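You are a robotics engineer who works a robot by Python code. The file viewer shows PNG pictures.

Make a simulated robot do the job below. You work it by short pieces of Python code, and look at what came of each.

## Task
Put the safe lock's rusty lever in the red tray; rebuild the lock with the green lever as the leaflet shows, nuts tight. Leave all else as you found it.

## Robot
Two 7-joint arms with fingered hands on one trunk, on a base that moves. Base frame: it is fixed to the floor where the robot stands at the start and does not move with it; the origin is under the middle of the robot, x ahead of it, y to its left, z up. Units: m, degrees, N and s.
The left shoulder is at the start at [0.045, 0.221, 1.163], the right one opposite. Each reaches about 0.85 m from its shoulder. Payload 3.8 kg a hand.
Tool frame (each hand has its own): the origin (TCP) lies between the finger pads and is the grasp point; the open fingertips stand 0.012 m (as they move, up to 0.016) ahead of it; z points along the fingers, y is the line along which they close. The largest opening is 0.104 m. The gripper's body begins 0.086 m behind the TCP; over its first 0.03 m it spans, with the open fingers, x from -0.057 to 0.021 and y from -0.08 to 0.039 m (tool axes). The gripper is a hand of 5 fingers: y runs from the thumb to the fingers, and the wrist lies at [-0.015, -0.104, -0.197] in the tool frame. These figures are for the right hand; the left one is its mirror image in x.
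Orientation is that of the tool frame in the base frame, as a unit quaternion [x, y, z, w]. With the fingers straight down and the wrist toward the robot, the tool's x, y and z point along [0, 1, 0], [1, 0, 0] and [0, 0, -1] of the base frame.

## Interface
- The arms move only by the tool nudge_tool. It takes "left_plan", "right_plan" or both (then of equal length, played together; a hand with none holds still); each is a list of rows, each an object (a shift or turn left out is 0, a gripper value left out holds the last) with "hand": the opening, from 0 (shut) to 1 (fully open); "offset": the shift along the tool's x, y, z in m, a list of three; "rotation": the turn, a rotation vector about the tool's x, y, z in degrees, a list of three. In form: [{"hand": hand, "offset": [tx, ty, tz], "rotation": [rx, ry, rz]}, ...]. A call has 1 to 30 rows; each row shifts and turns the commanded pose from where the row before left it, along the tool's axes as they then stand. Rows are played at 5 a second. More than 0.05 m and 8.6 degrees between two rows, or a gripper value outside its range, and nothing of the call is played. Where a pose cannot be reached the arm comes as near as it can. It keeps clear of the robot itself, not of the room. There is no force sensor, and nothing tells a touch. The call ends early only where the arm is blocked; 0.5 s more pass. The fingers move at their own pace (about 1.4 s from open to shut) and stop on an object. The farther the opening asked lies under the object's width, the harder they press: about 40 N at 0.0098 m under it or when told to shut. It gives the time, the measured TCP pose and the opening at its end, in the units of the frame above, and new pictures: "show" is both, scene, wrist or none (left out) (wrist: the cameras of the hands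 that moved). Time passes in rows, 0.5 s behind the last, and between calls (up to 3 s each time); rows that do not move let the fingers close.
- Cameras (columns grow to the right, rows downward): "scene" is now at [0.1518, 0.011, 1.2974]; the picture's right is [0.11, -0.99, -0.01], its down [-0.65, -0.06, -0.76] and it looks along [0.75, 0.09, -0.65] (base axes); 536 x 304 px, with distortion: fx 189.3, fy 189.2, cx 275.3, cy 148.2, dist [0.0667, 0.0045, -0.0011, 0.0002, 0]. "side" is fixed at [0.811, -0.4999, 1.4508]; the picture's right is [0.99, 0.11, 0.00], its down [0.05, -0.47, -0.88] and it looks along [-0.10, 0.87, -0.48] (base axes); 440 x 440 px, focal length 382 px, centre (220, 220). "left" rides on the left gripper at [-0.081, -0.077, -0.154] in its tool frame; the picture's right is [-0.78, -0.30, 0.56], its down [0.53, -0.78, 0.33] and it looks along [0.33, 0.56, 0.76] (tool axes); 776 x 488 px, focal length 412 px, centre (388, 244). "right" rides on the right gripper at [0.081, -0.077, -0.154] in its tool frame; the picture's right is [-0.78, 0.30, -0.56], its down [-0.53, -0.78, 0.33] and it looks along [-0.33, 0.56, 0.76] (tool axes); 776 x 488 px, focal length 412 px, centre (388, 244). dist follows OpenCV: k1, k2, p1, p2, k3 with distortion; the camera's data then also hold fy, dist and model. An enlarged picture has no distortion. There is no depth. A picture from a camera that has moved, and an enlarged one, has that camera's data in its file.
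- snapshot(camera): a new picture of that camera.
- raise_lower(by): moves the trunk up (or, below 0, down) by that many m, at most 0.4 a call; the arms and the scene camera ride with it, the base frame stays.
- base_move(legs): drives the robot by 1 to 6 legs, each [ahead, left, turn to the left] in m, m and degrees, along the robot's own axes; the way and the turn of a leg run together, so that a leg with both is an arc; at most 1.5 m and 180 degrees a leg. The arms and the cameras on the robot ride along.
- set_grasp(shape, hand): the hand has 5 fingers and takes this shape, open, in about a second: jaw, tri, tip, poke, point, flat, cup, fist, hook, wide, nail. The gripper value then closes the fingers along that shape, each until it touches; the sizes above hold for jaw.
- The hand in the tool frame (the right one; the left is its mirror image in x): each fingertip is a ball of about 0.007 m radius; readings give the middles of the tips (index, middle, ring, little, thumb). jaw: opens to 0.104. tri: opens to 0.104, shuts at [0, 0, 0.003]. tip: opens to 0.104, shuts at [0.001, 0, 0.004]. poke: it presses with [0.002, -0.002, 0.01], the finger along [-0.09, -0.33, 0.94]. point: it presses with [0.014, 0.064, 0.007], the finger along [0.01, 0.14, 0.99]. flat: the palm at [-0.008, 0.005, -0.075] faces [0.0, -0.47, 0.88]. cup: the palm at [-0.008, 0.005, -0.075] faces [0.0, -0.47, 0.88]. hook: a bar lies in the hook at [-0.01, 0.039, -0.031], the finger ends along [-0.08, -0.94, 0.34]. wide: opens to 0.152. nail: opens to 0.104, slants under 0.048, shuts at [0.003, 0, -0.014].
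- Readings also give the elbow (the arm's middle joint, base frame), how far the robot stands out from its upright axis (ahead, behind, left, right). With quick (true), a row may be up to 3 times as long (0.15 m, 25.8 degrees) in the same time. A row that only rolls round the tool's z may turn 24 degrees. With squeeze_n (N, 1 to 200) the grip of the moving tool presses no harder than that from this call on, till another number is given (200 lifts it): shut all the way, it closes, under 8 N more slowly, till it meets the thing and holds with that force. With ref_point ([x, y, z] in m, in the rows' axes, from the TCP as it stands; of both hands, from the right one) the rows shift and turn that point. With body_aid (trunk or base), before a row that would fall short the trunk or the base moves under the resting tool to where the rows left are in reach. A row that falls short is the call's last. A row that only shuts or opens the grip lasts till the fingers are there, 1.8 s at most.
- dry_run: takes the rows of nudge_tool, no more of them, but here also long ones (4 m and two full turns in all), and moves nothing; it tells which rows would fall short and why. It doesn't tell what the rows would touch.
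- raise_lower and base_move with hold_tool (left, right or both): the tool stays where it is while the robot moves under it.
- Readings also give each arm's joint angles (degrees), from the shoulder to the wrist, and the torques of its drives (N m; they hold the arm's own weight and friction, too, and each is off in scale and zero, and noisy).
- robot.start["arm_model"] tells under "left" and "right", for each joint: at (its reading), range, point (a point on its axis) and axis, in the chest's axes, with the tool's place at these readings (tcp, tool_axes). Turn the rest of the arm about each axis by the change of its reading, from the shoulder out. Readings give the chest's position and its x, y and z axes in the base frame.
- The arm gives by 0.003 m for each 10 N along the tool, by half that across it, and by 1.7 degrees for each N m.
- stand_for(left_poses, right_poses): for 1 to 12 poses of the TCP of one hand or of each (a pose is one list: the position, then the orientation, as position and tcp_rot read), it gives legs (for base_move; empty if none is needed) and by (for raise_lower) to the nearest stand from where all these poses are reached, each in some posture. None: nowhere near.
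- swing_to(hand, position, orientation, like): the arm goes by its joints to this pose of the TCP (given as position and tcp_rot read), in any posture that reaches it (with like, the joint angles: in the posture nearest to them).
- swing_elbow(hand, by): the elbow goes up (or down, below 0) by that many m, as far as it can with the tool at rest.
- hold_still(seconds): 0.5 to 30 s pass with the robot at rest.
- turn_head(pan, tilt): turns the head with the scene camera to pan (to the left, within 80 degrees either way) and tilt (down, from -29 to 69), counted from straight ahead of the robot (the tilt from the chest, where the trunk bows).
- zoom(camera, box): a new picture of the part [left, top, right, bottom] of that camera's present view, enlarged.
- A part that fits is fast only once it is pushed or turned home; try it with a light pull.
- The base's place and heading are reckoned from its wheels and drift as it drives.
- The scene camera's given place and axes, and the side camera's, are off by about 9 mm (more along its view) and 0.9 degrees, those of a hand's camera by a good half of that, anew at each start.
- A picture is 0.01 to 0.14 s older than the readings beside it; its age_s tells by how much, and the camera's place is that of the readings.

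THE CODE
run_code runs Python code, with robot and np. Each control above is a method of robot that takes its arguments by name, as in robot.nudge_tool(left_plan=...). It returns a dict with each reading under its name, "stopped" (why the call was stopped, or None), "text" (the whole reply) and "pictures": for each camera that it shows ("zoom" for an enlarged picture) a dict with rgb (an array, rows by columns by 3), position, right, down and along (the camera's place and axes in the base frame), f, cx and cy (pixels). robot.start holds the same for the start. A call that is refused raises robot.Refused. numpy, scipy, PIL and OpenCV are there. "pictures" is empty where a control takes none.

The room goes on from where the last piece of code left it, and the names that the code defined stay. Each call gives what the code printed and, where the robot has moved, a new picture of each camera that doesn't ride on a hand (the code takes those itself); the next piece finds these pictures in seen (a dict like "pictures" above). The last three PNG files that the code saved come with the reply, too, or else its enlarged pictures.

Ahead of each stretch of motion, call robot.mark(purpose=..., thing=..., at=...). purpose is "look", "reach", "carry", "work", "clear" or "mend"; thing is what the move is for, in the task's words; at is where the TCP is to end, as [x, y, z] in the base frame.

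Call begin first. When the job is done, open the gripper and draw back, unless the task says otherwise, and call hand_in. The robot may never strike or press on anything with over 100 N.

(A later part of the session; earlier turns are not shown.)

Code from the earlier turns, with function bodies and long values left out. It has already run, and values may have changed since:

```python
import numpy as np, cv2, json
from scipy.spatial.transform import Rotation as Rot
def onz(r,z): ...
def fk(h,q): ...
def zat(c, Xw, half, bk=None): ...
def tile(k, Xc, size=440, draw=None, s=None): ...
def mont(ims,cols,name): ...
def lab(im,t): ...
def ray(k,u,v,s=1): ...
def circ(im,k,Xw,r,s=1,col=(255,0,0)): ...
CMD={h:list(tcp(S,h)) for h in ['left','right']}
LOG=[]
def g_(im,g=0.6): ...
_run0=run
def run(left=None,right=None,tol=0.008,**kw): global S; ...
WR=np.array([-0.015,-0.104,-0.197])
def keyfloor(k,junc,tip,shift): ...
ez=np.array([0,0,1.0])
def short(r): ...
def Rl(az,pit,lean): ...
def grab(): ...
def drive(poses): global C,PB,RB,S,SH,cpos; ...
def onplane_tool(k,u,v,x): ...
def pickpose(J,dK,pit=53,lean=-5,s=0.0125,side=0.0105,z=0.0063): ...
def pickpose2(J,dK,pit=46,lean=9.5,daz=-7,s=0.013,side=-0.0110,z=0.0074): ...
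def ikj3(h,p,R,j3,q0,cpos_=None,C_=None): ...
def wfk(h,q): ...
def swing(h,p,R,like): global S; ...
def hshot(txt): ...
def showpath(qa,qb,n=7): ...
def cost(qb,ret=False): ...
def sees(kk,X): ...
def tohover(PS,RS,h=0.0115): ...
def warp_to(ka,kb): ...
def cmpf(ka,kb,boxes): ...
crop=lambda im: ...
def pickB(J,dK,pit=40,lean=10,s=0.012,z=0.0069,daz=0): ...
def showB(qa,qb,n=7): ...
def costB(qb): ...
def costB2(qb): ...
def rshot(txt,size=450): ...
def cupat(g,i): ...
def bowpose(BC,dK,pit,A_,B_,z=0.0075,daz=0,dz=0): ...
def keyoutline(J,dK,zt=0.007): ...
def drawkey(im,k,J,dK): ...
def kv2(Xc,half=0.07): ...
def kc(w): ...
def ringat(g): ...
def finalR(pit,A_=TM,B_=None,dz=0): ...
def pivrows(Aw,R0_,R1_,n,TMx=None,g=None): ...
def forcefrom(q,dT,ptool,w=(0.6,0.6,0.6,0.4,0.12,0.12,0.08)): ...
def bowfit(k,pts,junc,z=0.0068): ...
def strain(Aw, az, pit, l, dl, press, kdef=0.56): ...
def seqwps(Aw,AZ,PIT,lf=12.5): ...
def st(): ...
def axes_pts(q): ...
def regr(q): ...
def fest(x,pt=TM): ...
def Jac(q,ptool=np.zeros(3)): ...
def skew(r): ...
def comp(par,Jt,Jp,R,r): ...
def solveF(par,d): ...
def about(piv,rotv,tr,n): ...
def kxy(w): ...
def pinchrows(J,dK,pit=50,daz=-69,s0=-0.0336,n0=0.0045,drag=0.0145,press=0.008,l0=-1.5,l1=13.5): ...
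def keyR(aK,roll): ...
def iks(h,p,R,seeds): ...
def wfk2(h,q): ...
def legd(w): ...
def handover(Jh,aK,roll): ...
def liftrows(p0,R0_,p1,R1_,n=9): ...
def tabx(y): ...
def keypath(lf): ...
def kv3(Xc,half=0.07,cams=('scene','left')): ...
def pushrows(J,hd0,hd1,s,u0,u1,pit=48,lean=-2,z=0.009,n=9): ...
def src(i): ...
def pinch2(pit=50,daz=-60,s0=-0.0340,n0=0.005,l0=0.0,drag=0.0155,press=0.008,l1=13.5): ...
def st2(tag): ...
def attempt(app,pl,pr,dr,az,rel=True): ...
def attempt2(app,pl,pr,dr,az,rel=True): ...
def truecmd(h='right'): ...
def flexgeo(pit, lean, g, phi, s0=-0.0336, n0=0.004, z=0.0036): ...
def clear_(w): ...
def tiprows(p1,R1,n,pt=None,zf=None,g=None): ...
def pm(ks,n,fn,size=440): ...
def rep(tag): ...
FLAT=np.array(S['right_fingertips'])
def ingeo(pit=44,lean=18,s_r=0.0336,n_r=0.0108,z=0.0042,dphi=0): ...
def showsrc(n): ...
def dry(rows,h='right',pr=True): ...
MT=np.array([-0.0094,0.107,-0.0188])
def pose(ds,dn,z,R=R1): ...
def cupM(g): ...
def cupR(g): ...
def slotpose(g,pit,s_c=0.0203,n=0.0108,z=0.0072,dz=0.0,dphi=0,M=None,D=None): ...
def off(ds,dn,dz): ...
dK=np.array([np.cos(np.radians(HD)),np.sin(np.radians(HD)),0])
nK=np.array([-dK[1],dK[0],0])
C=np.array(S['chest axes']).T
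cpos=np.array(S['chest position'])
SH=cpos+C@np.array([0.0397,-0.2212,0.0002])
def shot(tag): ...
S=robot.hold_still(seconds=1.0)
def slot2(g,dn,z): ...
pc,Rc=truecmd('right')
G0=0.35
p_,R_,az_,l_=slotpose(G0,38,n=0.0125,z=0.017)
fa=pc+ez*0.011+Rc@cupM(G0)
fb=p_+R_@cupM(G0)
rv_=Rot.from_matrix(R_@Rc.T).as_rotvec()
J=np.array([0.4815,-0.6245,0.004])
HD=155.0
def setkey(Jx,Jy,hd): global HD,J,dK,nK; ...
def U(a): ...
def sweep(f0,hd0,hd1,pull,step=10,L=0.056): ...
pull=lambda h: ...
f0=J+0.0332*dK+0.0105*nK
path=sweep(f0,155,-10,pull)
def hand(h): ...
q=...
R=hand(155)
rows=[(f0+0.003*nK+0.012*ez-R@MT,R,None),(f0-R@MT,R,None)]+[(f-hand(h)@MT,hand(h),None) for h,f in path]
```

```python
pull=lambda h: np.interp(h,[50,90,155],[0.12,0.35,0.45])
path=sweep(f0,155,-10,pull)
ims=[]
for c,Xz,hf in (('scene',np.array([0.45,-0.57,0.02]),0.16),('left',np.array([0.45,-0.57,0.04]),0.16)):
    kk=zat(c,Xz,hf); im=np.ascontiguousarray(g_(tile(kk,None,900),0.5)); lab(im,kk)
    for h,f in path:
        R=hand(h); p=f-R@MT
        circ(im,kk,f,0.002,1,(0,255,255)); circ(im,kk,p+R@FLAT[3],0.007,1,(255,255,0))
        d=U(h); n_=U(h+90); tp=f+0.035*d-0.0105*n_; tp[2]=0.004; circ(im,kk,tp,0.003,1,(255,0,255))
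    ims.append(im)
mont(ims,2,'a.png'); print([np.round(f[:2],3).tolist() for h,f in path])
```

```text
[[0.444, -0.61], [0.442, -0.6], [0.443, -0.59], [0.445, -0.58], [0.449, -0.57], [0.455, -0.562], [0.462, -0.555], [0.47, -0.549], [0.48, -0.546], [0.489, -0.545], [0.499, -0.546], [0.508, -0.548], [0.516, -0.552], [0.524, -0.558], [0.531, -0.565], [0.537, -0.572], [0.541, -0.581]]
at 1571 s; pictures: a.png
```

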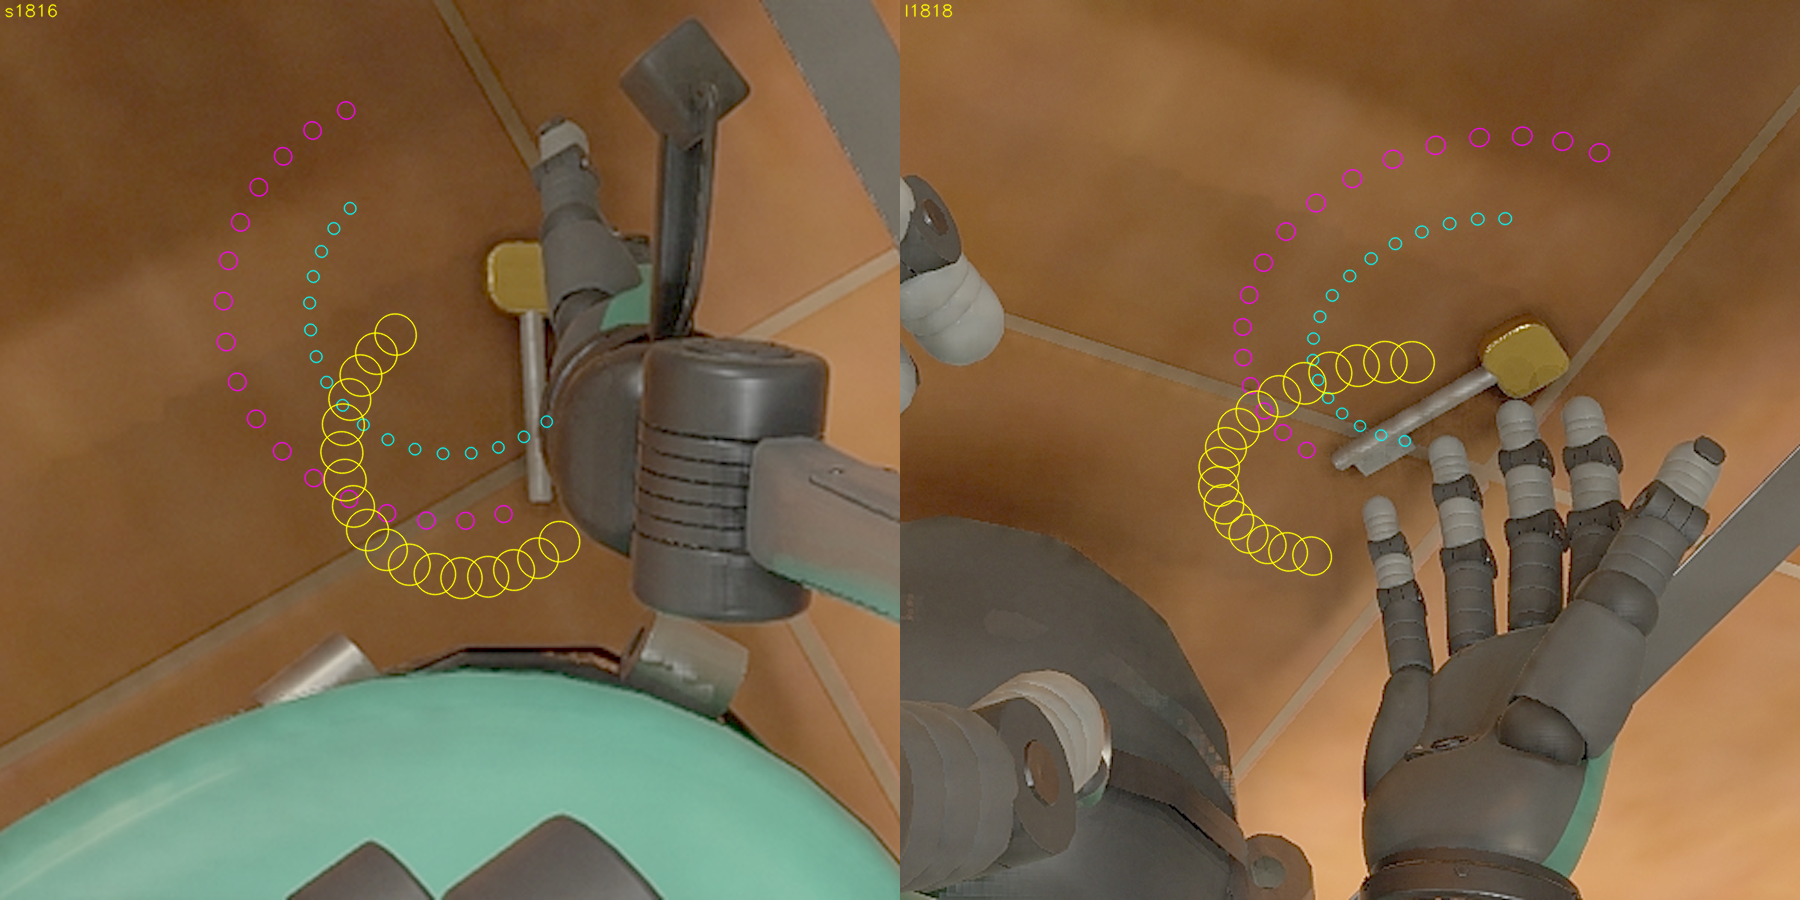

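```python
Re=hand(-10); robot.mark(purpose='mend',thing='key',at=[float(a) for a in path[-1][1]-Re@MT])
S=robot.set_grasp(shape='flat',hand='right'); st2('flat')
R=hand(155)
rows=tiprows(f0+0.004*nK-0.002*dK+0.007*ez-R@MT,R,4,pt=MT)+[(f0+0.003*nK-0.002*dK+0.001*ez-R@MT,R,None),(f0-0.0005*dK-R@MT,R,None)]+[(f-hand(h)@MT,hand(h),None) for h,f in path[:7]]
print(short(dry(rows,pr=False)))
run(right=rows); T=st2('sw1'); print(fest(LOG[-1],MT))
h,f=path[6]; d=U(h); n_=U(h+90); Jp=f-0.0336*d-0.0105*n_; setkey(Jp[0],Jp[1],h)
ks=kv3(np.array([J[0],J[1],0.004])+0.02*dK,0.07)
```

```text
flat tool mid [-0.0093, 0.1033, -0.0173] ring [-0.0333, 0.0939, -0.0197] sp 25.9 | mid (1.6, 34.7, 20.8) ring (27.1, 30.3, 19.9) | lean 19.8 pitch 37.8
OK
right t=1575.7 cmd=[ 0.4916 -0.4742  0.0764] err_mm=[ 0.2 -1.8 -0.1] err_deg=[-0.42  0.24 -0.32] w=0.0 q=[54.9, 23.4, -125.9, 44.4, 158.8, 7.5, 76.6] tq=[4.31, 3.05, 2.12, 0.94, -0.06, 0.38, -0.01] stopped=None
sw1 tool mid [-0.0108, 0.1035, -0.0168] ring [-0.0328, 0.0975, -0.0244] sp 24.0 | mid (48.6, -56.3, 11.1) ring (70.3, -51.0, 20.1) | lean 1.4 pitch 47.5
(array([ 1.3, -0.6, -0. , -0.2,  0.2,  0.3, -0.1]), array([-1. , -0.3, -2.3]), array([-1. ,  2. ,  1.1]), array([ 0.12, -0.55, -0.4 ,  0.04,  0.26,  0.07, -0.04]))
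at 1576 s; pictures: scene, side, a.png
```

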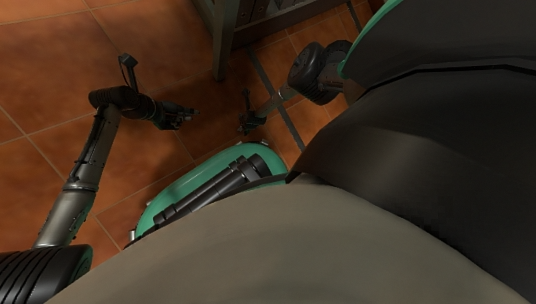

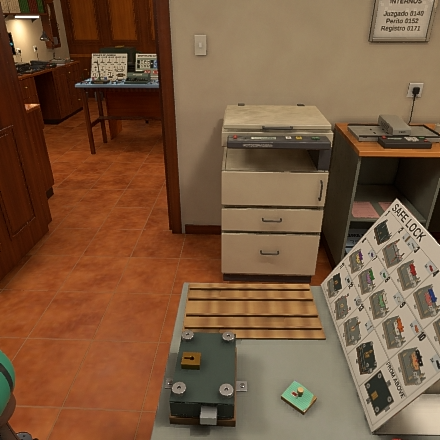

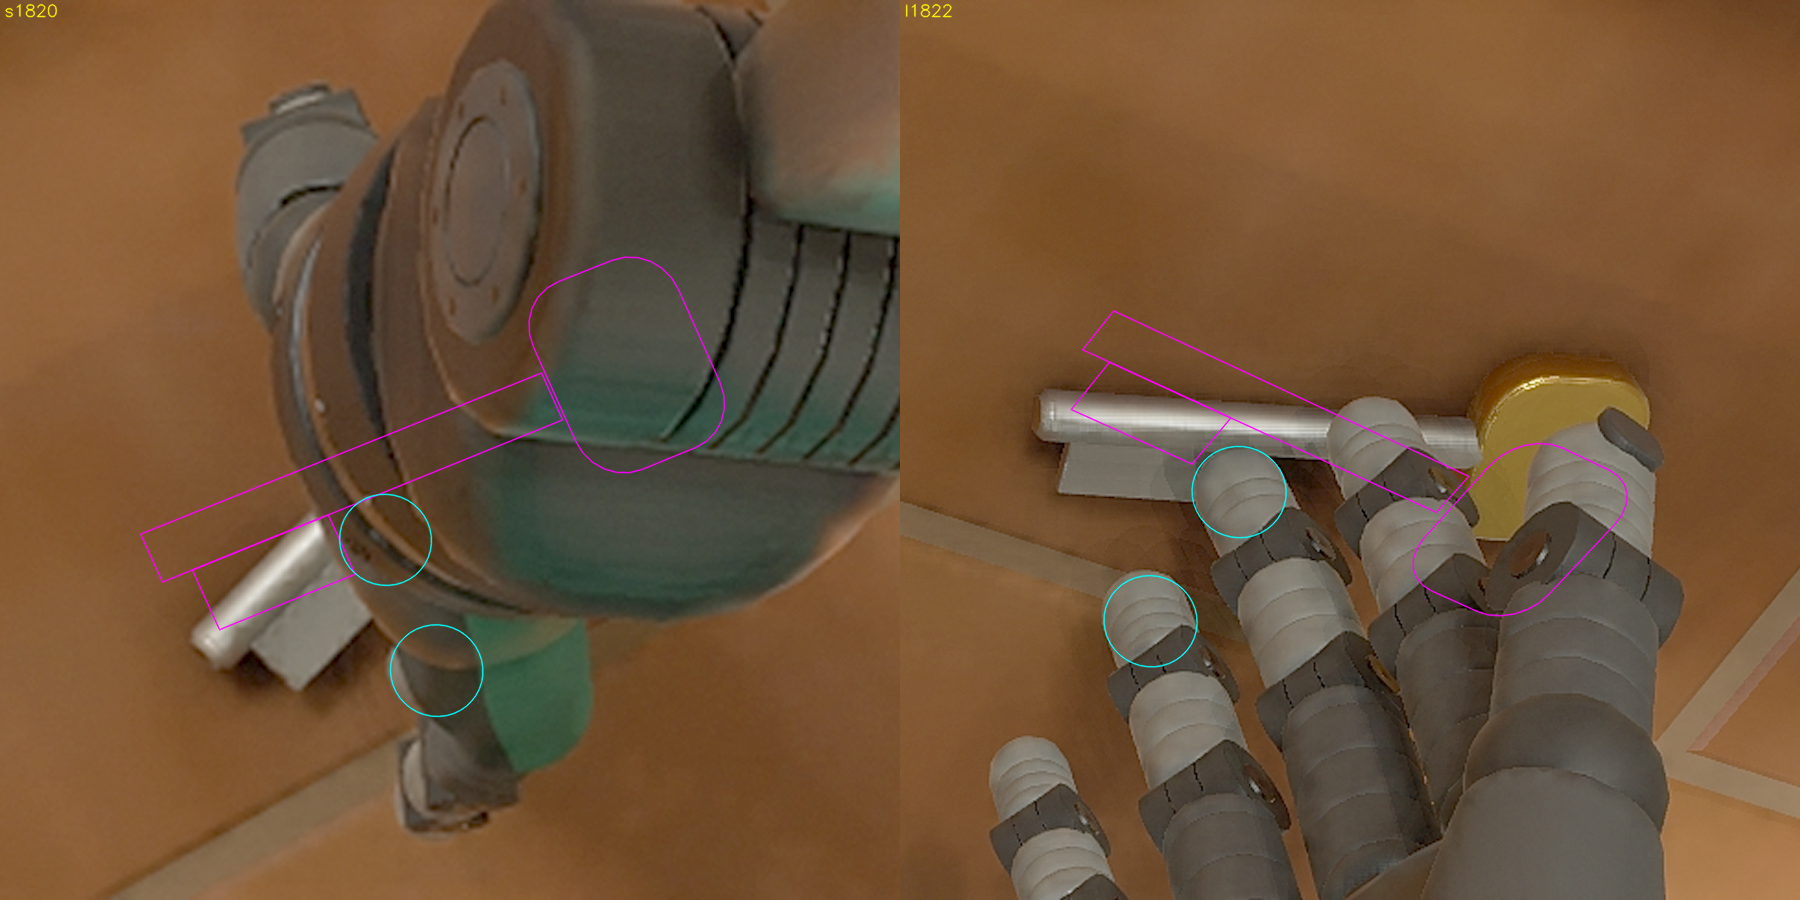

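```python
a2,b2,d2=keyfloor('l1822',(1478-900,441),(1038-900,416),(0,0))
bs=onz(ray('s1820',207,652),0.004); print(bs,b2)
hd=np.degrees(np.arctan2(d2[1],d2[0])); setkey(a2[0],a2[1],hd); T=st2('now'); print(S['right_elbow'])
```

```text
junction [ 0.4811 -0.5864  0.004 ] tip [ 0.4569 -0.5209  0.004 ] len 0.0698 az 110.2
[ 0.4578 -0.5215  0.004 ] [ 0.4569 -0.5209  0.004 ]
now tool mid [-0.0108, 0.1035, -0.0168] ring [-0.0328, 0.0975, -0.0244] sp 24.0 | mid (38.3, 7.0, 11.1) ring (50.0, 26.0, 20.1) | lean 1.4 pitch 47.5
[0.4465, -0.5958, 0.6105]
at 1576 s; pictures: none, as the robot has not moved
```

```python
setkey(0.4808,-0.5856,110.2)
MT2=np.array([-0.0102,0.1052,-0.018])
def bowpush(hd0,hd1,sp=0.055,sf=-0.0135,step=10):
    piv=J+sp*dK; n=int(np.ceil(abs(hd1-hd0)/step)); out=[]
    for h in np.linspace(hd0,hd1,n+1):
        f=piv+(sf-sp)*U(h)-0.023*U(h+90); f[2]=0.009; out.append((h,f))
    return out
bp=bowpush(110.2,58); Rb=Rl(75,48,2)
print([np.round(f[:2],3).tolist() for h,f in bp])
fa=bp[0][1]-0.006*nK+0.045*ez; pa=fa-Rb@MT2
q0=np.array(S['right_joint angles']); 
qa,e=ikj3('right',pa,Rb,-5,np.array([17,10,-5,44,35,-25,95.])); print(np.round(qa),e)
p0,R0_=CMD['right']; ql,e=ikj3('right',p0+0.035*ez,R0_,q0[2],q0); print(np.round(ql),e)
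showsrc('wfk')
for t in np.linspace(0,1,9):
    q=ql+(qa-ql)*t; pp,RR,_=fk('right',q); pw=cpos+C@pp; Rw=C@RR; print(round(t,2),np.round(pw+Rw@MT2,3),np.round(pw+Rw@WR,3))
```

```text
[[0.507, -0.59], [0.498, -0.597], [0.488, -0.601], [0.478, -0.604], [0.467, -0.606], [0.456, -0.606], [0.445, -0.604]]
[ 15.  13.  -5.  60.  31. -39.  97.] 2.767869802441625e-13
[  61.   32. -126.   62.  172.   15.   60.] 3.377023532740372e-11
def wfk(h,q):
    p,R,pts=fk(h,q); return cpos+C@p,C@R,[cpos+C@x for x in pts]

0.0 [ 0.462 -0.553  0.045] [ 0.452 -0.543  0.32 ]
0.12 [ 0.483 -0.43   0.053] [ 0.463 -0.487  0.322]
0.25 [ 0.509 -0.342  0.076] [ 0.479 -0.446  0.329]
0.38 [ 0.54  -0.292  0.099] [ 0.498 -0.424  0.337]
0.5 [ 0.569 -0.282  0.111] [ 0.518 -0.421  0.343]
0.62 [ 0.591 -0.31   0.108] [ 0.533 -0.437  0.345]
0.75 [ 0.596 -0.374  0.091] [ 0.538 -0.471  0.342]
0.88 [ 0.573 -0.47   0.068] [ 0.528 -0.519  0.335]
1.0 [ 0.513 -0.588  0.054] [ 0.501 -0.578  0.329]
at 1576 s; pictures: none, as the robot has not moved
```

```python
p0,R0_=CMD['right']
for pit,lean in ((48,-1),(44,-1),(40,-1)):
    Rb=Rl(78,pit,lean); print(pit,lean)
    for j3 in (-126,-70,-20):
        q=q0.copy(); o=[]
        for h,f in (bp[0],bp[3],bp[6]):
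            q,e=ikj3('right',f-Rb@MT2,Rb,j3,q); o.append(np.round(q).astype(int).tolist())
        print('  ',j3,o,round(np.linalg.norm(bp[0][1]-Rb@MT2+Rb@WR-SH),4))
```

```text
48 -1
   -126 [[56, 22, -126, 31, 179, -8, 54], [55, 25, -126, 37, 207, -5, 25], [53, 27, -126, 42, 264, -5, -33]] 0.6133
   -70 [[40, 24, -70, 31, 269, 18, -85], [37, 28, -70, 37, 266, 15, -82], [33, 30, -70, 42, 257, 12, -73]] 0.6133
   -20 [[30, 14, -20, 31, 231, 29, -95], [25, 17, -20, 37, 233, 28, -95], [19, 18, -20, 42, 231, 27, -93]] 0.6133
44 -1
   -126 [[56, 20, -126, 31, 135, -6, 99], [55, 24, -126, 37, 118, -2, 114], [54, 26, -126, 42, -4, -3, 236]] 0.6138
   -70 [[41, 22, -70, 31, 251, 19, -68], [37, 26, -70, 37, 246, 17, -62], [33, 28, -70, 42, 235, 15, -51]] 0.6138
   -20 [[31, 12, -20, 31, 219, 29, -85], [25, 15, -20, 37, 220, 28, -84], [20, 16, -20, 42, 218, 27, -81]] 0.6138
40 -1
   -126 [[56, 17, -126, 28, 286, 9, -51], [55, 21, -126, 35, 255, 7, -21], [54, 23, -126, 41, 213, 8, 19]] 0.6161
   -70 [[42, 19, -70, 28, 239, 21, -57], [38, 24, -70, 35, 233, 20, -49], [34, 26, -70, 41, 222, 19, -39]] 0.6161
   -20 [[33, 10, -20, 28, 208, 29, -76], [27, 13, -20, 35, 209, 29, -75], [21, 14, -20, 41, 206, 28, -71]] 0.6161
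at 1576 s; pictures: none, as the robot has not moved
```

```python
Rb=Rl(76,48,-1)
fa=bp[0][1]-0.006*nK+0.03*ez; pa=fa-Rb@MT2
ql,e=ikj3('right',p0+0.02*ez,R0_,-130,q0); print(np.round(ql),e)
for j3 in (-110,-95,-80,-65,-50):
    qa,e=ikj3('right',pa,Rb,j3,np.array([45,25,j3,50,90,-20,100.])); pts=[]
    for t in np.linspace(0,1,11):
        pw,Rw,_=wfk('right',ql+(qa-ql)*t); pts.append(pw+Rw@MT2)
    pts=np.array(pts); dev=np.linalg.norm(pts-np.linspace(pts[0],pts[-1],11),axis=1)
    print(j3,np.round(qa),round(e,3),'dev',np.round(dev.max(),3),'mid',np.round(pts[5],3),'zmin',np.round(pts[:,2].min(),3))
```

```text
[  60.   28. -130.   56.  164.   12.   73.] 3.302107571456401e-13
-110 [  56.   34. -110.   51.   78.   -8.  143.] 0.0 dev 0.036 mid [ 0.487 -0.534  0.034] zmin 0.03
-95 [ 50.  35. -95.  51.  73. -12. 135.] 0.0 dev 0.053 mid [ 0.484 -0.517  0.034] zmin 0.03
-80 [ 43.  35. -80.  51.  68. -17. 129.] 0.0 dev 0.076 mid [ 0.482 -0.495  0.034] zmin 0.03
-65 [ 36.  33. -65.  51.  63. -22. 123.] 0.0 dev 0.103 mid [ 0.484 -0.468  0.036] zmin 0.029
-50 [ 30.  30. -50.  51.  56. -26. 116.] 0.0 dev 0.137 mid [ 0.49  -0.434  0.041] zmin 0.03
at 1576 s; pictures: none, as the robot has not moved
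```

```python
robot.mark(purpose='mend',thing='key',at=[float(a) for a in bp[-1][1]-Rb@MT2])
run(right=[(p0+ez*d+0.002*nK,R0_,None) for d in (0.005,0.015,0.025)])
swing('right',pa,Rb,[48,35,-90,51,71,-14,133]); st2('swung')
f=bp[0][1]
rows=[(f-0.006*nK+ez*d-Rb@MT2,Rb,None) for d in (0.02,0.008,0.002)]+[(f-0.003*nK+0.0003*ez-Rb@MT2,Rb,None)]
print(short(dry(rows+[(f-Rb@MT2,Rb,None) for h,f in bp],pr=False)))
run(right=rows); st2('at bow')
ks=kv3(np.array([J[0],J[1],0.004])+0.01*dK,0.07)
```

```text
right t=1576.7 cmd=[ 0.4897 -0.4749  0.1014] err_mm=[-0.2 -1.  -0.8] err_deg=[-0.18  0.11 -0.12] w=0.0 q=[61.8, 27.8, -132.6, 57.8, 164.4, 13.8, 74.8] tq=[3.81, 4.26, 2.57, 0.81, -0.27, 0.07, 0.06] stopped=None
right t=1579.4 cmd=[ 0.544  -0.5097  0.1049] err_mm=[-1.1 -0.1 -0.5] err_deg=[ 0.07  0.22 -0.04] w=0.0 q=[45.0, 35.3, -84.6, 50.7, 70.6, -15.9, 130.2] tq=[3.72, 5.94, 3.28, 1.1, -0.26, 0.27, 0.15] stopped=None
swung tool mid [-0.0096, 0.1059, -0.0197] ring [-0.0328, 0.0975, -0.0244] sp 25.1 | mid (-14.8, -27.3, 39.1) ring (-0.1, -9.4, 49.0) | lean -1.2 pitch 48.0
OK
right t=1580.6 cmd=[ 0.5411 -0.5108  0.0752] err_mm=[-0.9 -0.9  0.8] err_deg=[0.09 0.32 0.  ] w=0.0 q=[42.2, 24.5, -75.9, 31.7, 93.7, -16.4, 97.6] tq=[4.47, 4.74, 2.33, 0.32, -0.21, 0.18, 0.07] stopped=None
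at bow tool mid [-0.0096, 0.1059, -0.0197] ring [-0.0328, 0.0975, -0.0244] sp 25.1 | mid (-15.6, -24.0, 10.7) ring (-0.9, -6.2, 20.6) | lean -1.3 pitch 48.0
at 1581 s; pictures: scene, side, a.png
```

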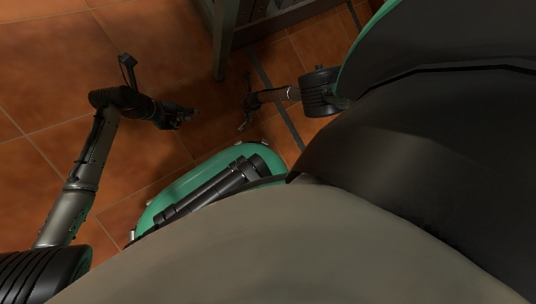

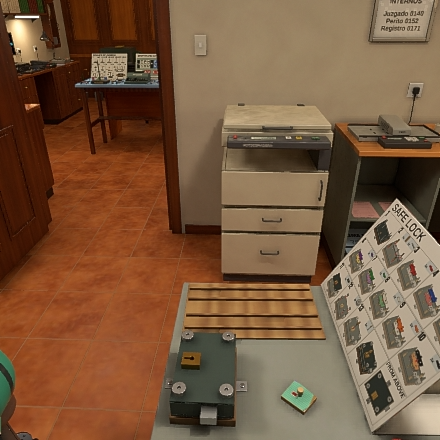

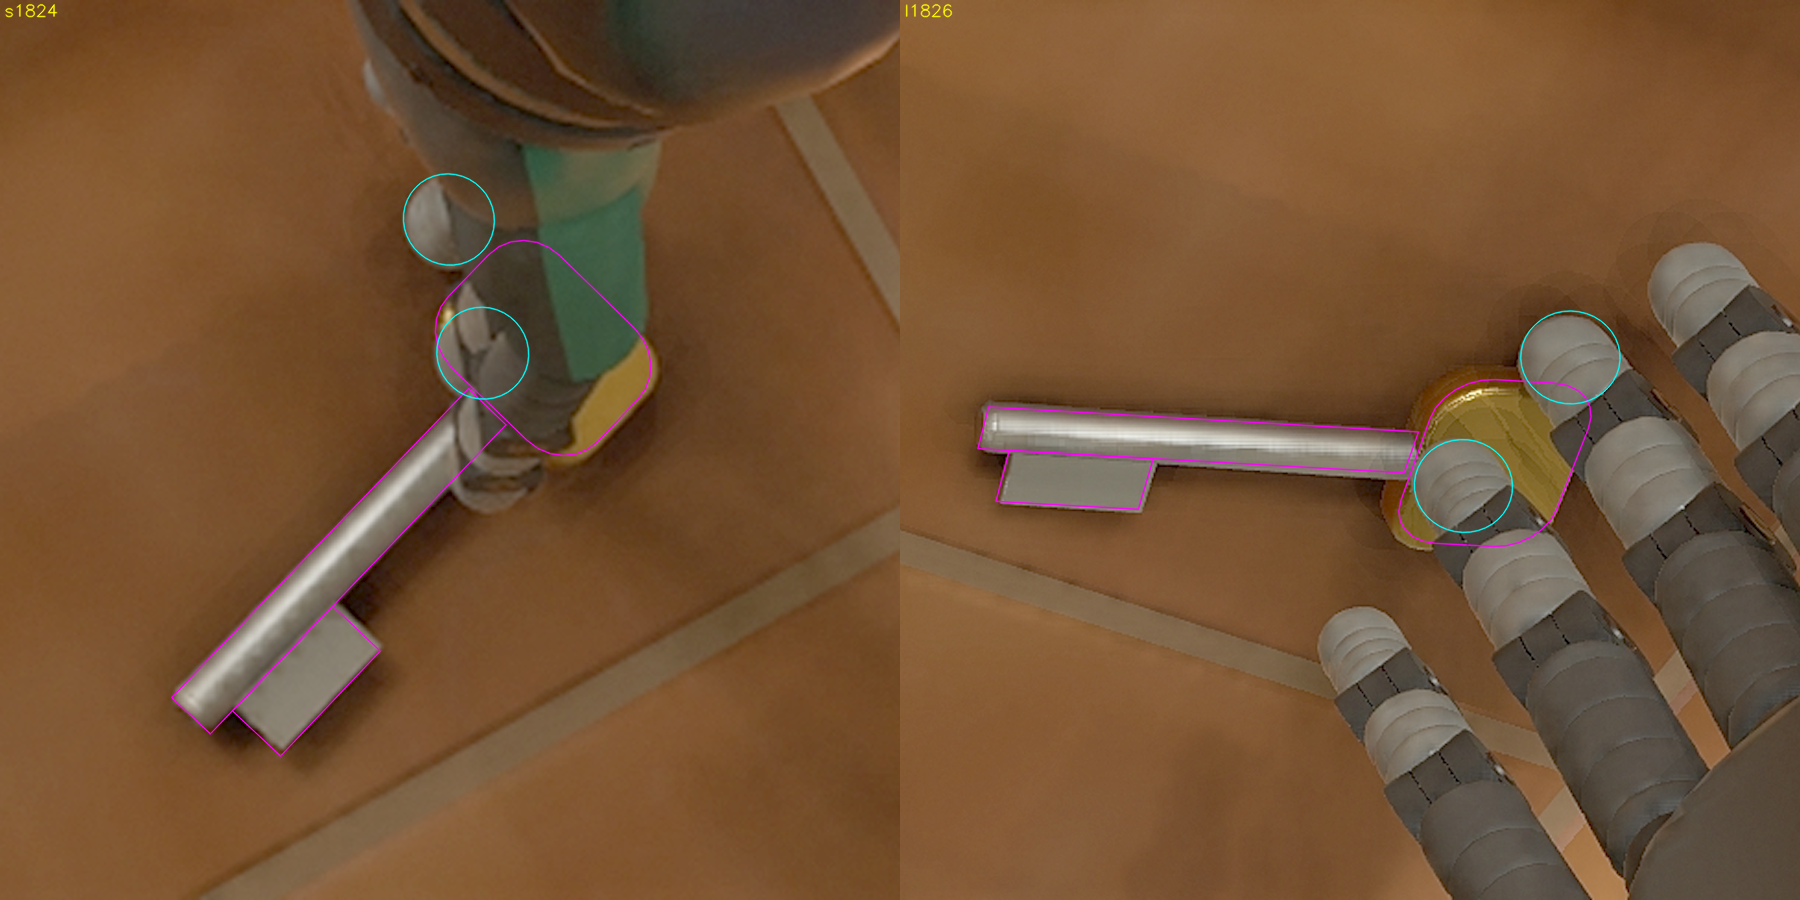

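```python
bp=bowpush(110.2,58,sp=0.064,sf=-0.0128,step=9)
rows=[(f-0.0006*ez-Rb@MT2,Rb,None) for h,f in bp]
print(short(dry(rows,pr=False)),np.round(bp[-1][1],3))
run(right=rows); T=st2('bowed')
h,f=bp[-1]; Jp=f+0.0128*U(h)+0.023*U(h+90); setkey(Jp[0],Jp[1],h)
ks=kv3(np.array([J[0],J[1],0.004])+0.02*dK,0.07)
```

```text
OK [ 0.438 -0.603  0.009]
right t=1582.6 cmd=[ 0.4688 -0.5243  0.0743] err_mm=[-0.6 -0.1 -0.1] err_deg=[0.06 0.07 0.01] w=0.0 q=[37.4, 31.0, -84.7, 42.2, 82.8, -7.0, 115.8] tq=[2.25, 6.52, 2.83, 1.12, 0.05, -0.05, 0.07] stopped=None
bowed tool mid [-0.0112, 0.1055, -0.02] ring [-0.0328, 0.0975, -0.0244] sp 23.5 | mid (-1.9, 49.0, 9.3) ring (11.9, 65.5, 18.6) | lean -1.1 pitch 48.0
at 1583 s; pictures: scene, side, a.png
```

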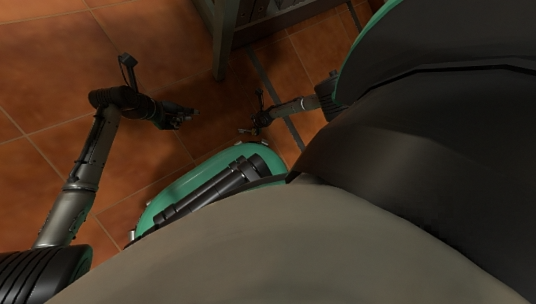

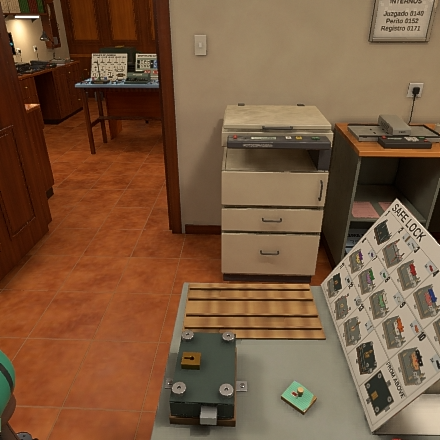

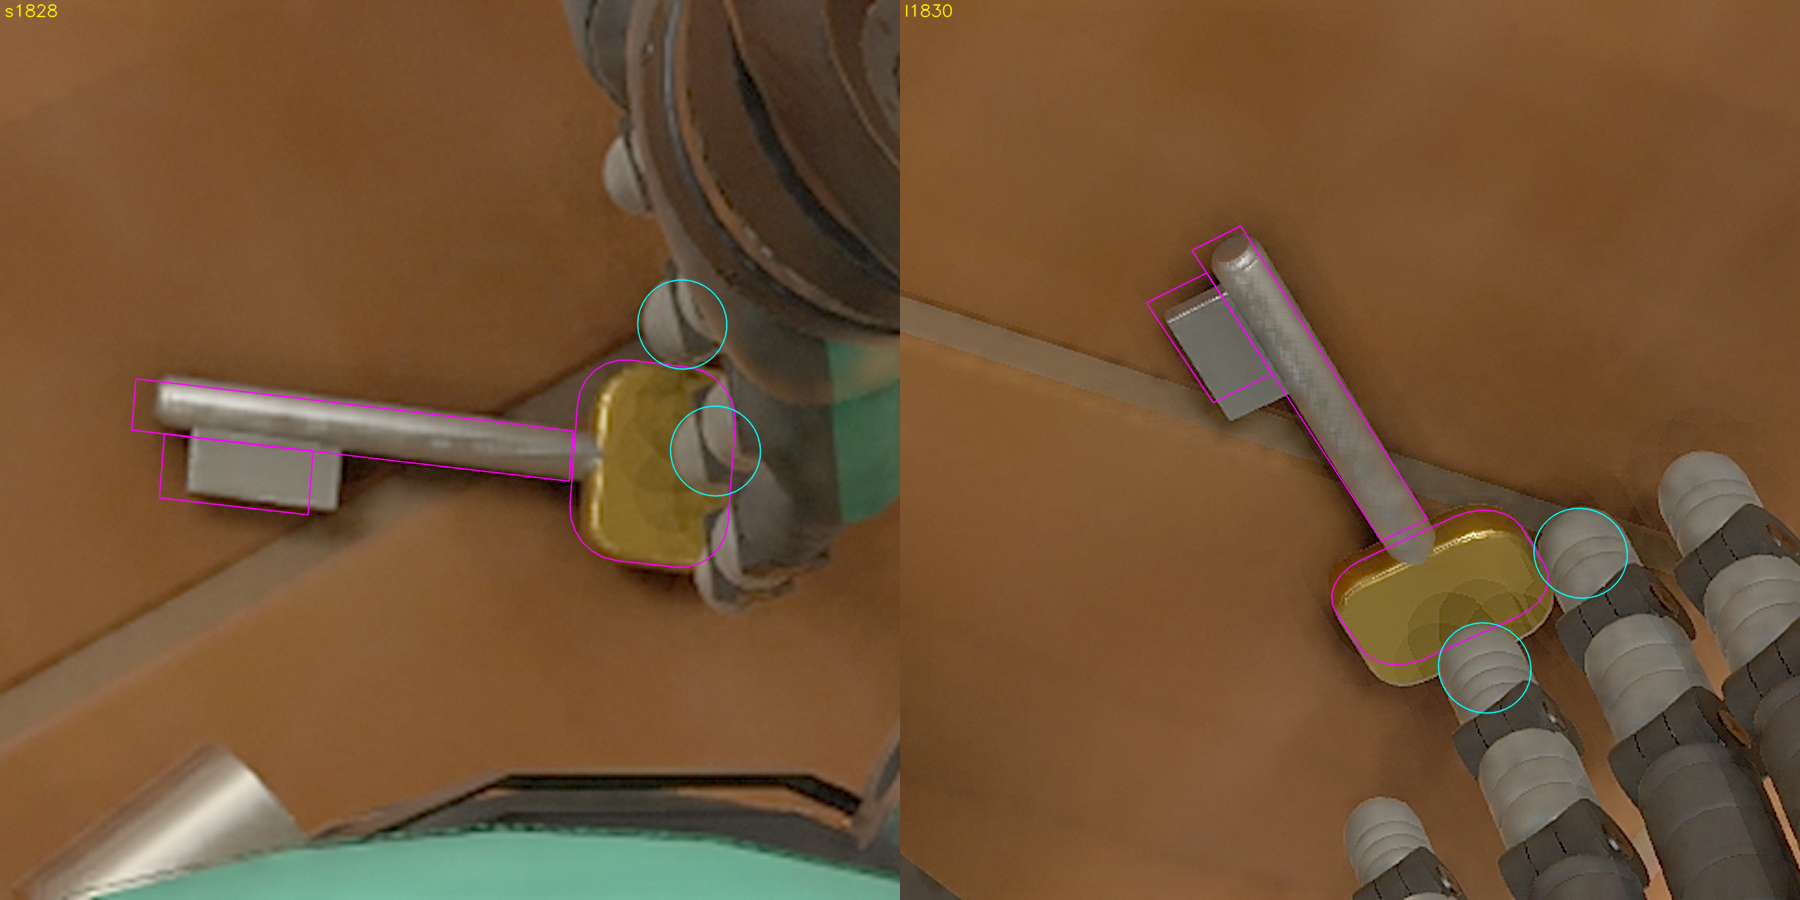

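```python
a1,b1,d1=keyfloor('s1828',(594,456),(158,402),(0,0))
a2,b2,d2=keyfloor('l1830',(1412-900,548),(1232-900,251),(0,0))
setkey(0.5*(a1+a2)[0],0.5*(a1+a2)[1],57.7)
f0=J+0.033*dK+0.011*nK; f0[2]=0.0082
path=sweep(f0,HD,-8,lambda h:0.1,step=8,L=0.08)
def hand(h): return Rl(np.interp(h,[-8,58],[90,128]),48,np.interp(h,[-8,20,58],[8,3,1]))
p0,R0_=CMD['right']; R=hand(58)
r1=[(p0+0.002*(-nK)+0.005*ez,R0_,None),(p0+0.002*(-nK)+0.013*ez,R0_,None)]
sv=CMD['right']; CMD['right']=[r1[-1][0],r1[-1][1]]
r2=tiprows(f0+0.003*nK-0.002*dK+0.011*ez-R@MT2,R,8,pt=MT2); CMD['right']=sv
r3=[(f0+0.003*nK-0.002*dK+0.004*ez-R@MT2,R,None),(f0+0.002*nK-0.0015*dK+0.0005*ez-R@MT2,R,None)]
r4=[(f0-R@MT2,R,None)]+[(f-hand(h)@MT2,hand(h),None) for h,f in path]
print(short(dry(r1+r2+r3+r4,pr=False)))
q=np.array(S['right_joint angles'])
for j3 in (-85,-50,-20):
  for h,f in [(58,f0)]+path[3::5]:
    R=hand(h); p=f-R@MT2; qq,e=ikj3('right',p,R,j3,np.array([30,20,j3,44,70,-20,90.])); print(j3,round(h),np.round(f,3),round(np.linalg.norm(p+R@WR-SH),4),np.round(qq),np.round(p+R@FLAT[3],3))
```

```text
junction [ 0.4231 -0.5832  0.004 ] tip [ 0.4597 -0.5253  0.004 ] len 0.0685 az 57.7
junction [ 0.4221 -0.5832  0.004 ] tip [ 0.46   -0.5252  0.004 ] len 0.0692 az 56.8
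OK
-85 58 [ 0.431 -0.549  0.008] 0.5928 [ 36.  29. -85.  47.  57. -16.  91.] [ 0.39  -0.572  0.042]
-85 28 [ 0.47  -0.561  0.008] 0.5992 [ 39.  28. -85.  43.  71. -12.  94.] [ 0.423 -0.571  0.04 ]
-85 -8 [ 0.502 -0.6    0.008] 0.6066 [ 40.  28. -85.  38. 104.  -3.  80.] [ 0.452 -0.592  0.036]
-50 58 [ 0.431 -0.549  0.008] 0.5928 [ 22.  24. -50.  47.  47. -25.  70.] [ 0.39  -0.572  0.042]
-50 28 [ 0.47  -0.561  0.008] 0.5992 [ 27.  24. -50.  43.  57. -22.  77.] [ 0.423 -0.571  0.04 ]
-50 -8 [ 0.502 -0.6    0.008] 0.6066 [ 29.  24. -50.  38.  74. -12.  79.] [ 0.452 -0.592  0.036]
-20 58 [ 0.431 -0.549  0.008] 0.5928 [ 15.  13. -20.  47.  34. -33.  52.] [ 0.39  -0.572  0.042]
-20 28 [ 0.47  -0.561  0.008] 0.5992 [ 20.  14. -20.  43.  42. -30.  62.] [ 0.423 -0.571  0.04 ]
-20 -8 [ 0.502 -0.6    0.008] 0.6066 [ 23.  16. -20.  38.  58. -20.  66.] [ 0.452 -0.592  0.036]
at 1583 s; pictures: scene, side
```

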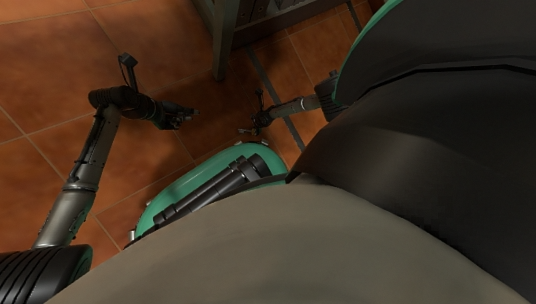

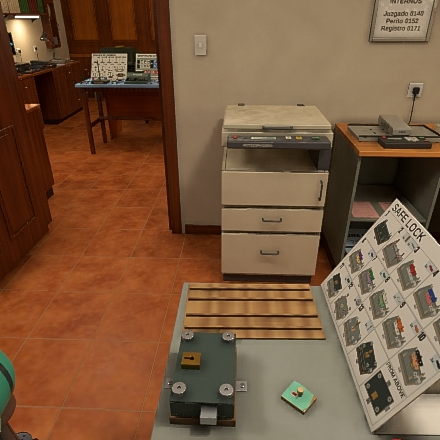

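```python
def hand(h): return Rl(np.interp(h,[-8,58],[90,134]),np.interp(h,[-8,58],[49,50]),np.interp(h,[-8,20,58],[8,3,0]))
R=hand(58); sv=CMD['right']; CMD['right']=[r1[-1][0],r1[-1][1]]
r2=tiprows(f0+0.003*nK-0.002*dK+0.011*ez-R@MT2,R,9,pt=MT2); CMD['right']=sv
r3=[(f0+0.003*nK-0.002*dK+0.004*ez-R@MT2,R,None),(f0+0.002*nK-0.0015*dK+0.0007*ez-R@MT2,R,None)]
r4=[(f0-R@MT2,R,None)]+[(f-hand(h)@MT2,hand(h),None) for h,f in path]
assert short(dry(r1+r2+r3+r4,pr=False))=='OK'
robot.mark(purpose='mend',thing='key',at=[float(a) for a in r4[-1][0]])
run(right=r1+r2+r3+r4[:6]); T=st2('sw2'); print(fest(LOG[-1],MT2))
h,f=path[4]; Jp=f-0.0336*U(h)-0.0108*U(h+90); setkey(Jp[0],Jp[1],h)
ks=kv3(np.array([J[0],J[1],0.004])+0.02*dK,0.07)
```

```text
right t=1586.9 cmd=[ 0.457  -0.4877  0.0769] err_mm=[ 0.6 -1.2  0. ] err_deg=[ 0.09  0.17 -0.05] w=0.0 q=[43.5, 28.6, -94.8, 40.9, 99.9, -9.2, 74.3] tq=[2.49, 4.91, 1.58, 0.97, -0.22, 0.33, 0.13] stopped=None
sw2 tool mid [-0.0112, 0.1055, -0.02] ring [-0.0328, 0.0975, -0.0244] sp 23.5 | mid (40.4, -39.9, 9.1) ring (24.2, -24.8, 17.0) | lean 2.8 pitch 49.6
(array([ 0.1, -0.1, -0.8, -0.3, -0.1,  0.2,  0. ]), array([-1. ,  0.2,  6. ]), array([-0.6, -4.9, -3.5]), array([ 0.04,  0.06, -0.81,  0.21, -0.03,  0.07,  0.07]))
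at 1587 s; pictures: scene, side, a.png
```

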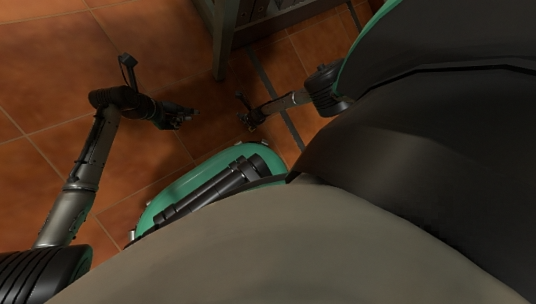

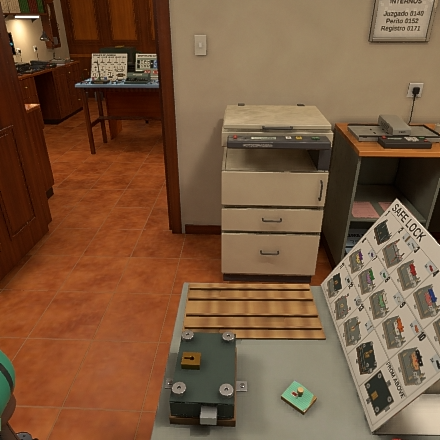

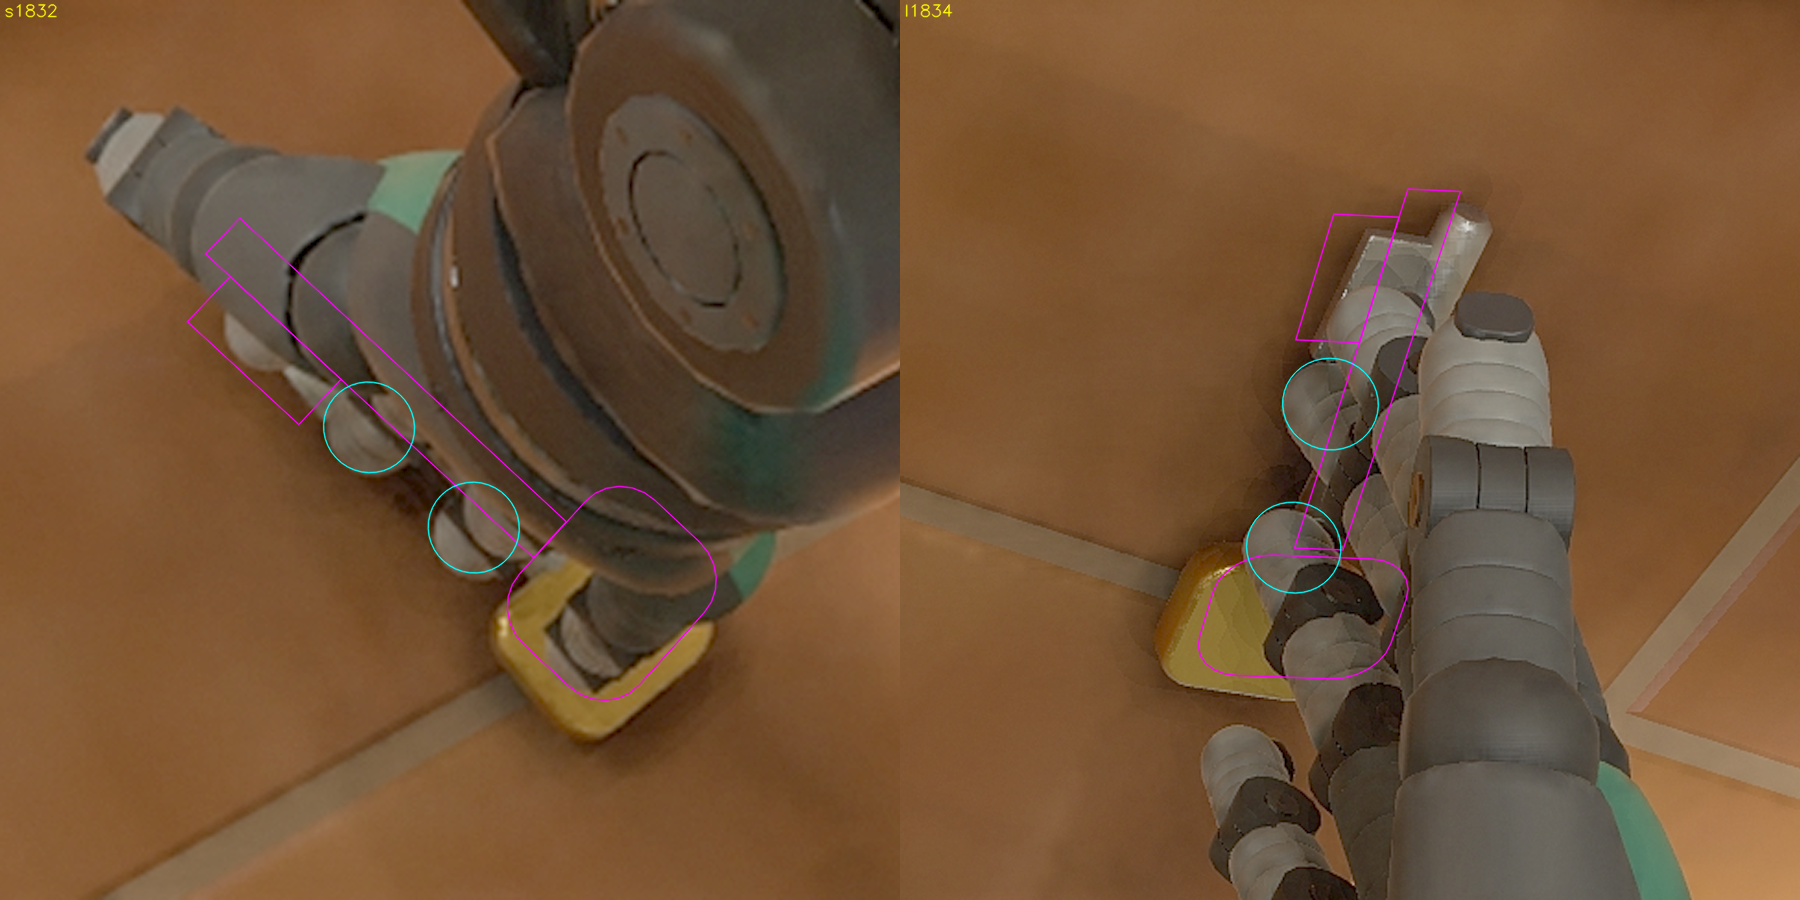

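```python
tp=onz(ray('l1834',1466-900,217),0.004); bc=onz(ray('s1832',606,631),0.008); d=tp-bc; print(tp,bc,np.linalg.norm(d[:2]))
hd=np.degrees(np.arctan2(d[1],d[0])); Jp=tp-0.0685*U(hd); setkey(Jp[0],Jp[1],hd); print(J,HD); st()
ks=kv3(np.array([J[0],J[1],0.004])+0.02*dK,0.07)
```

```text
[ 0.5125 -0.5722  0.004 ] [ 0.4336 -0.5899  0.008 ] 0.08085415415806937
[ 0.4457 -0.5872  0.004 ] 12.654724629868394
tool mid [-0.0112, 0.1055, -0.02] ring [-0.0328, 0.0975, -0.0244] sp 23.5 | mid (35.1, 9.3, 9.1) ring (13.0, 8.6, 17.0) | lean 2.8 pitch 49.6
at 1587 s; pictures: a.png
```

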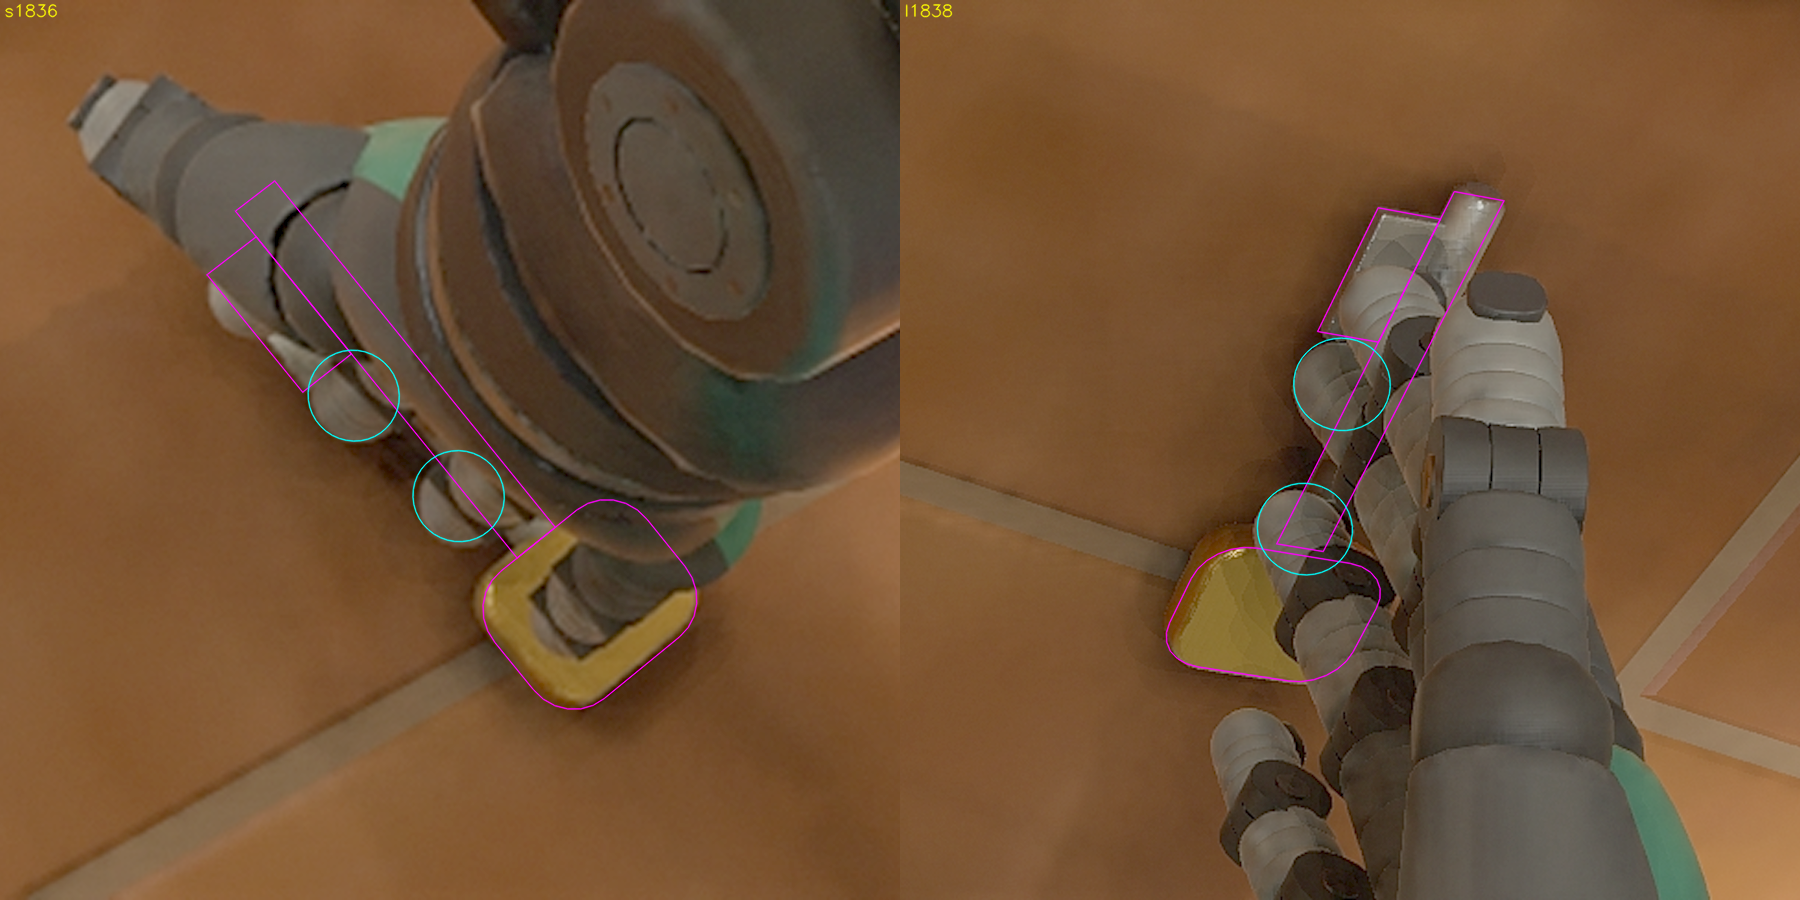

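```python
p0,R0_=CMD['right']; f0=p0+R0_@MT2; print(kc(f0))
DF=np.array([-0.0223,-0.0092,-0.0025])   # ring minus middle, flat
path=sweep(f0,HD,-5,lambda h:0.05,step=3.6,L=0.066)
def handF(h,pit,lean,dphi=0):
    v=Rl(0,pit,lean)@DF; return Rl(h+180+dphi-np.degrees(np.arctan2(v[1],v[0])),pit,lean)
rows=[]
for (h,f),ln,dp in zip(path,(6,10,14,16.5,18),(-2,-4,-5,-5,-4)):
    R=handF(h,48,ln,dp); rows.append((f-R@MT2,R,None))
print(short(dry(rows,pr=False)),np.round(R@DF,4),np.linalg.norm(rows[-1][0]+R@WR-SH))
qq,e=ikj3('right',rows[-1][0],R,-90,np.array(S['right_joint angles'])); print(np.round(qq))
robot.mark(purpose='mend',thing='key',at=[float(a) for a in rows[-1][0]])
run(right=rows); 
h,f=path[-1]; Jp=f-0.0345*U(h)-0.0098*U(h+90); setkey(Jp[0],Jp[1],h); T=st2('lean'); print(fest(LOG[-1],MT2))
ks=kv3(np.array([J[0],J[1],0.004])+0.02*dK,0.06)
```

```text
(35.9, 12.3, 8.2)
OK [-0.0239  0.0038  0.0012] 0.6074487418682648
[ 36.  26. -90.  37.  96.  14.  88.]
right t=1588.4 cmd=[ 0.4759 -0.5013  0.0742] err_mm=[-1.  -1.  -0.4] err_deg=[-0.03 -0.03  0.21] w=0.0 q=[39.9, 25.6, -102.8, 36.6, 104.2, 17.5, 90.4] tq=[1.77, 4.36, 1.92, 0.52, -0.17, 0.68, 0.02] stopped=None
lean tool mid [-0.0111, 0.1062, -0.0194] ring [-0.0326, 0.098, -0.0225] sp 23.2 | mid (33.2, 6.9, 7.7) ring (10.1, 7.5, 8.8) | lean 18.0 pitch 48.0
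(array([ 0.6, -0.4,  0.1, -0.3,  0.1,  0.1, -0. ]), array([-1.1,  0.1,  2.1]), array([-0.4, -1.8, -1.5]), array([-0.09, -0.39, -0.15, -0.07,  0.12,  0.03, -0.02]))
at 1588 s; pictures: scene, side, a.png
```

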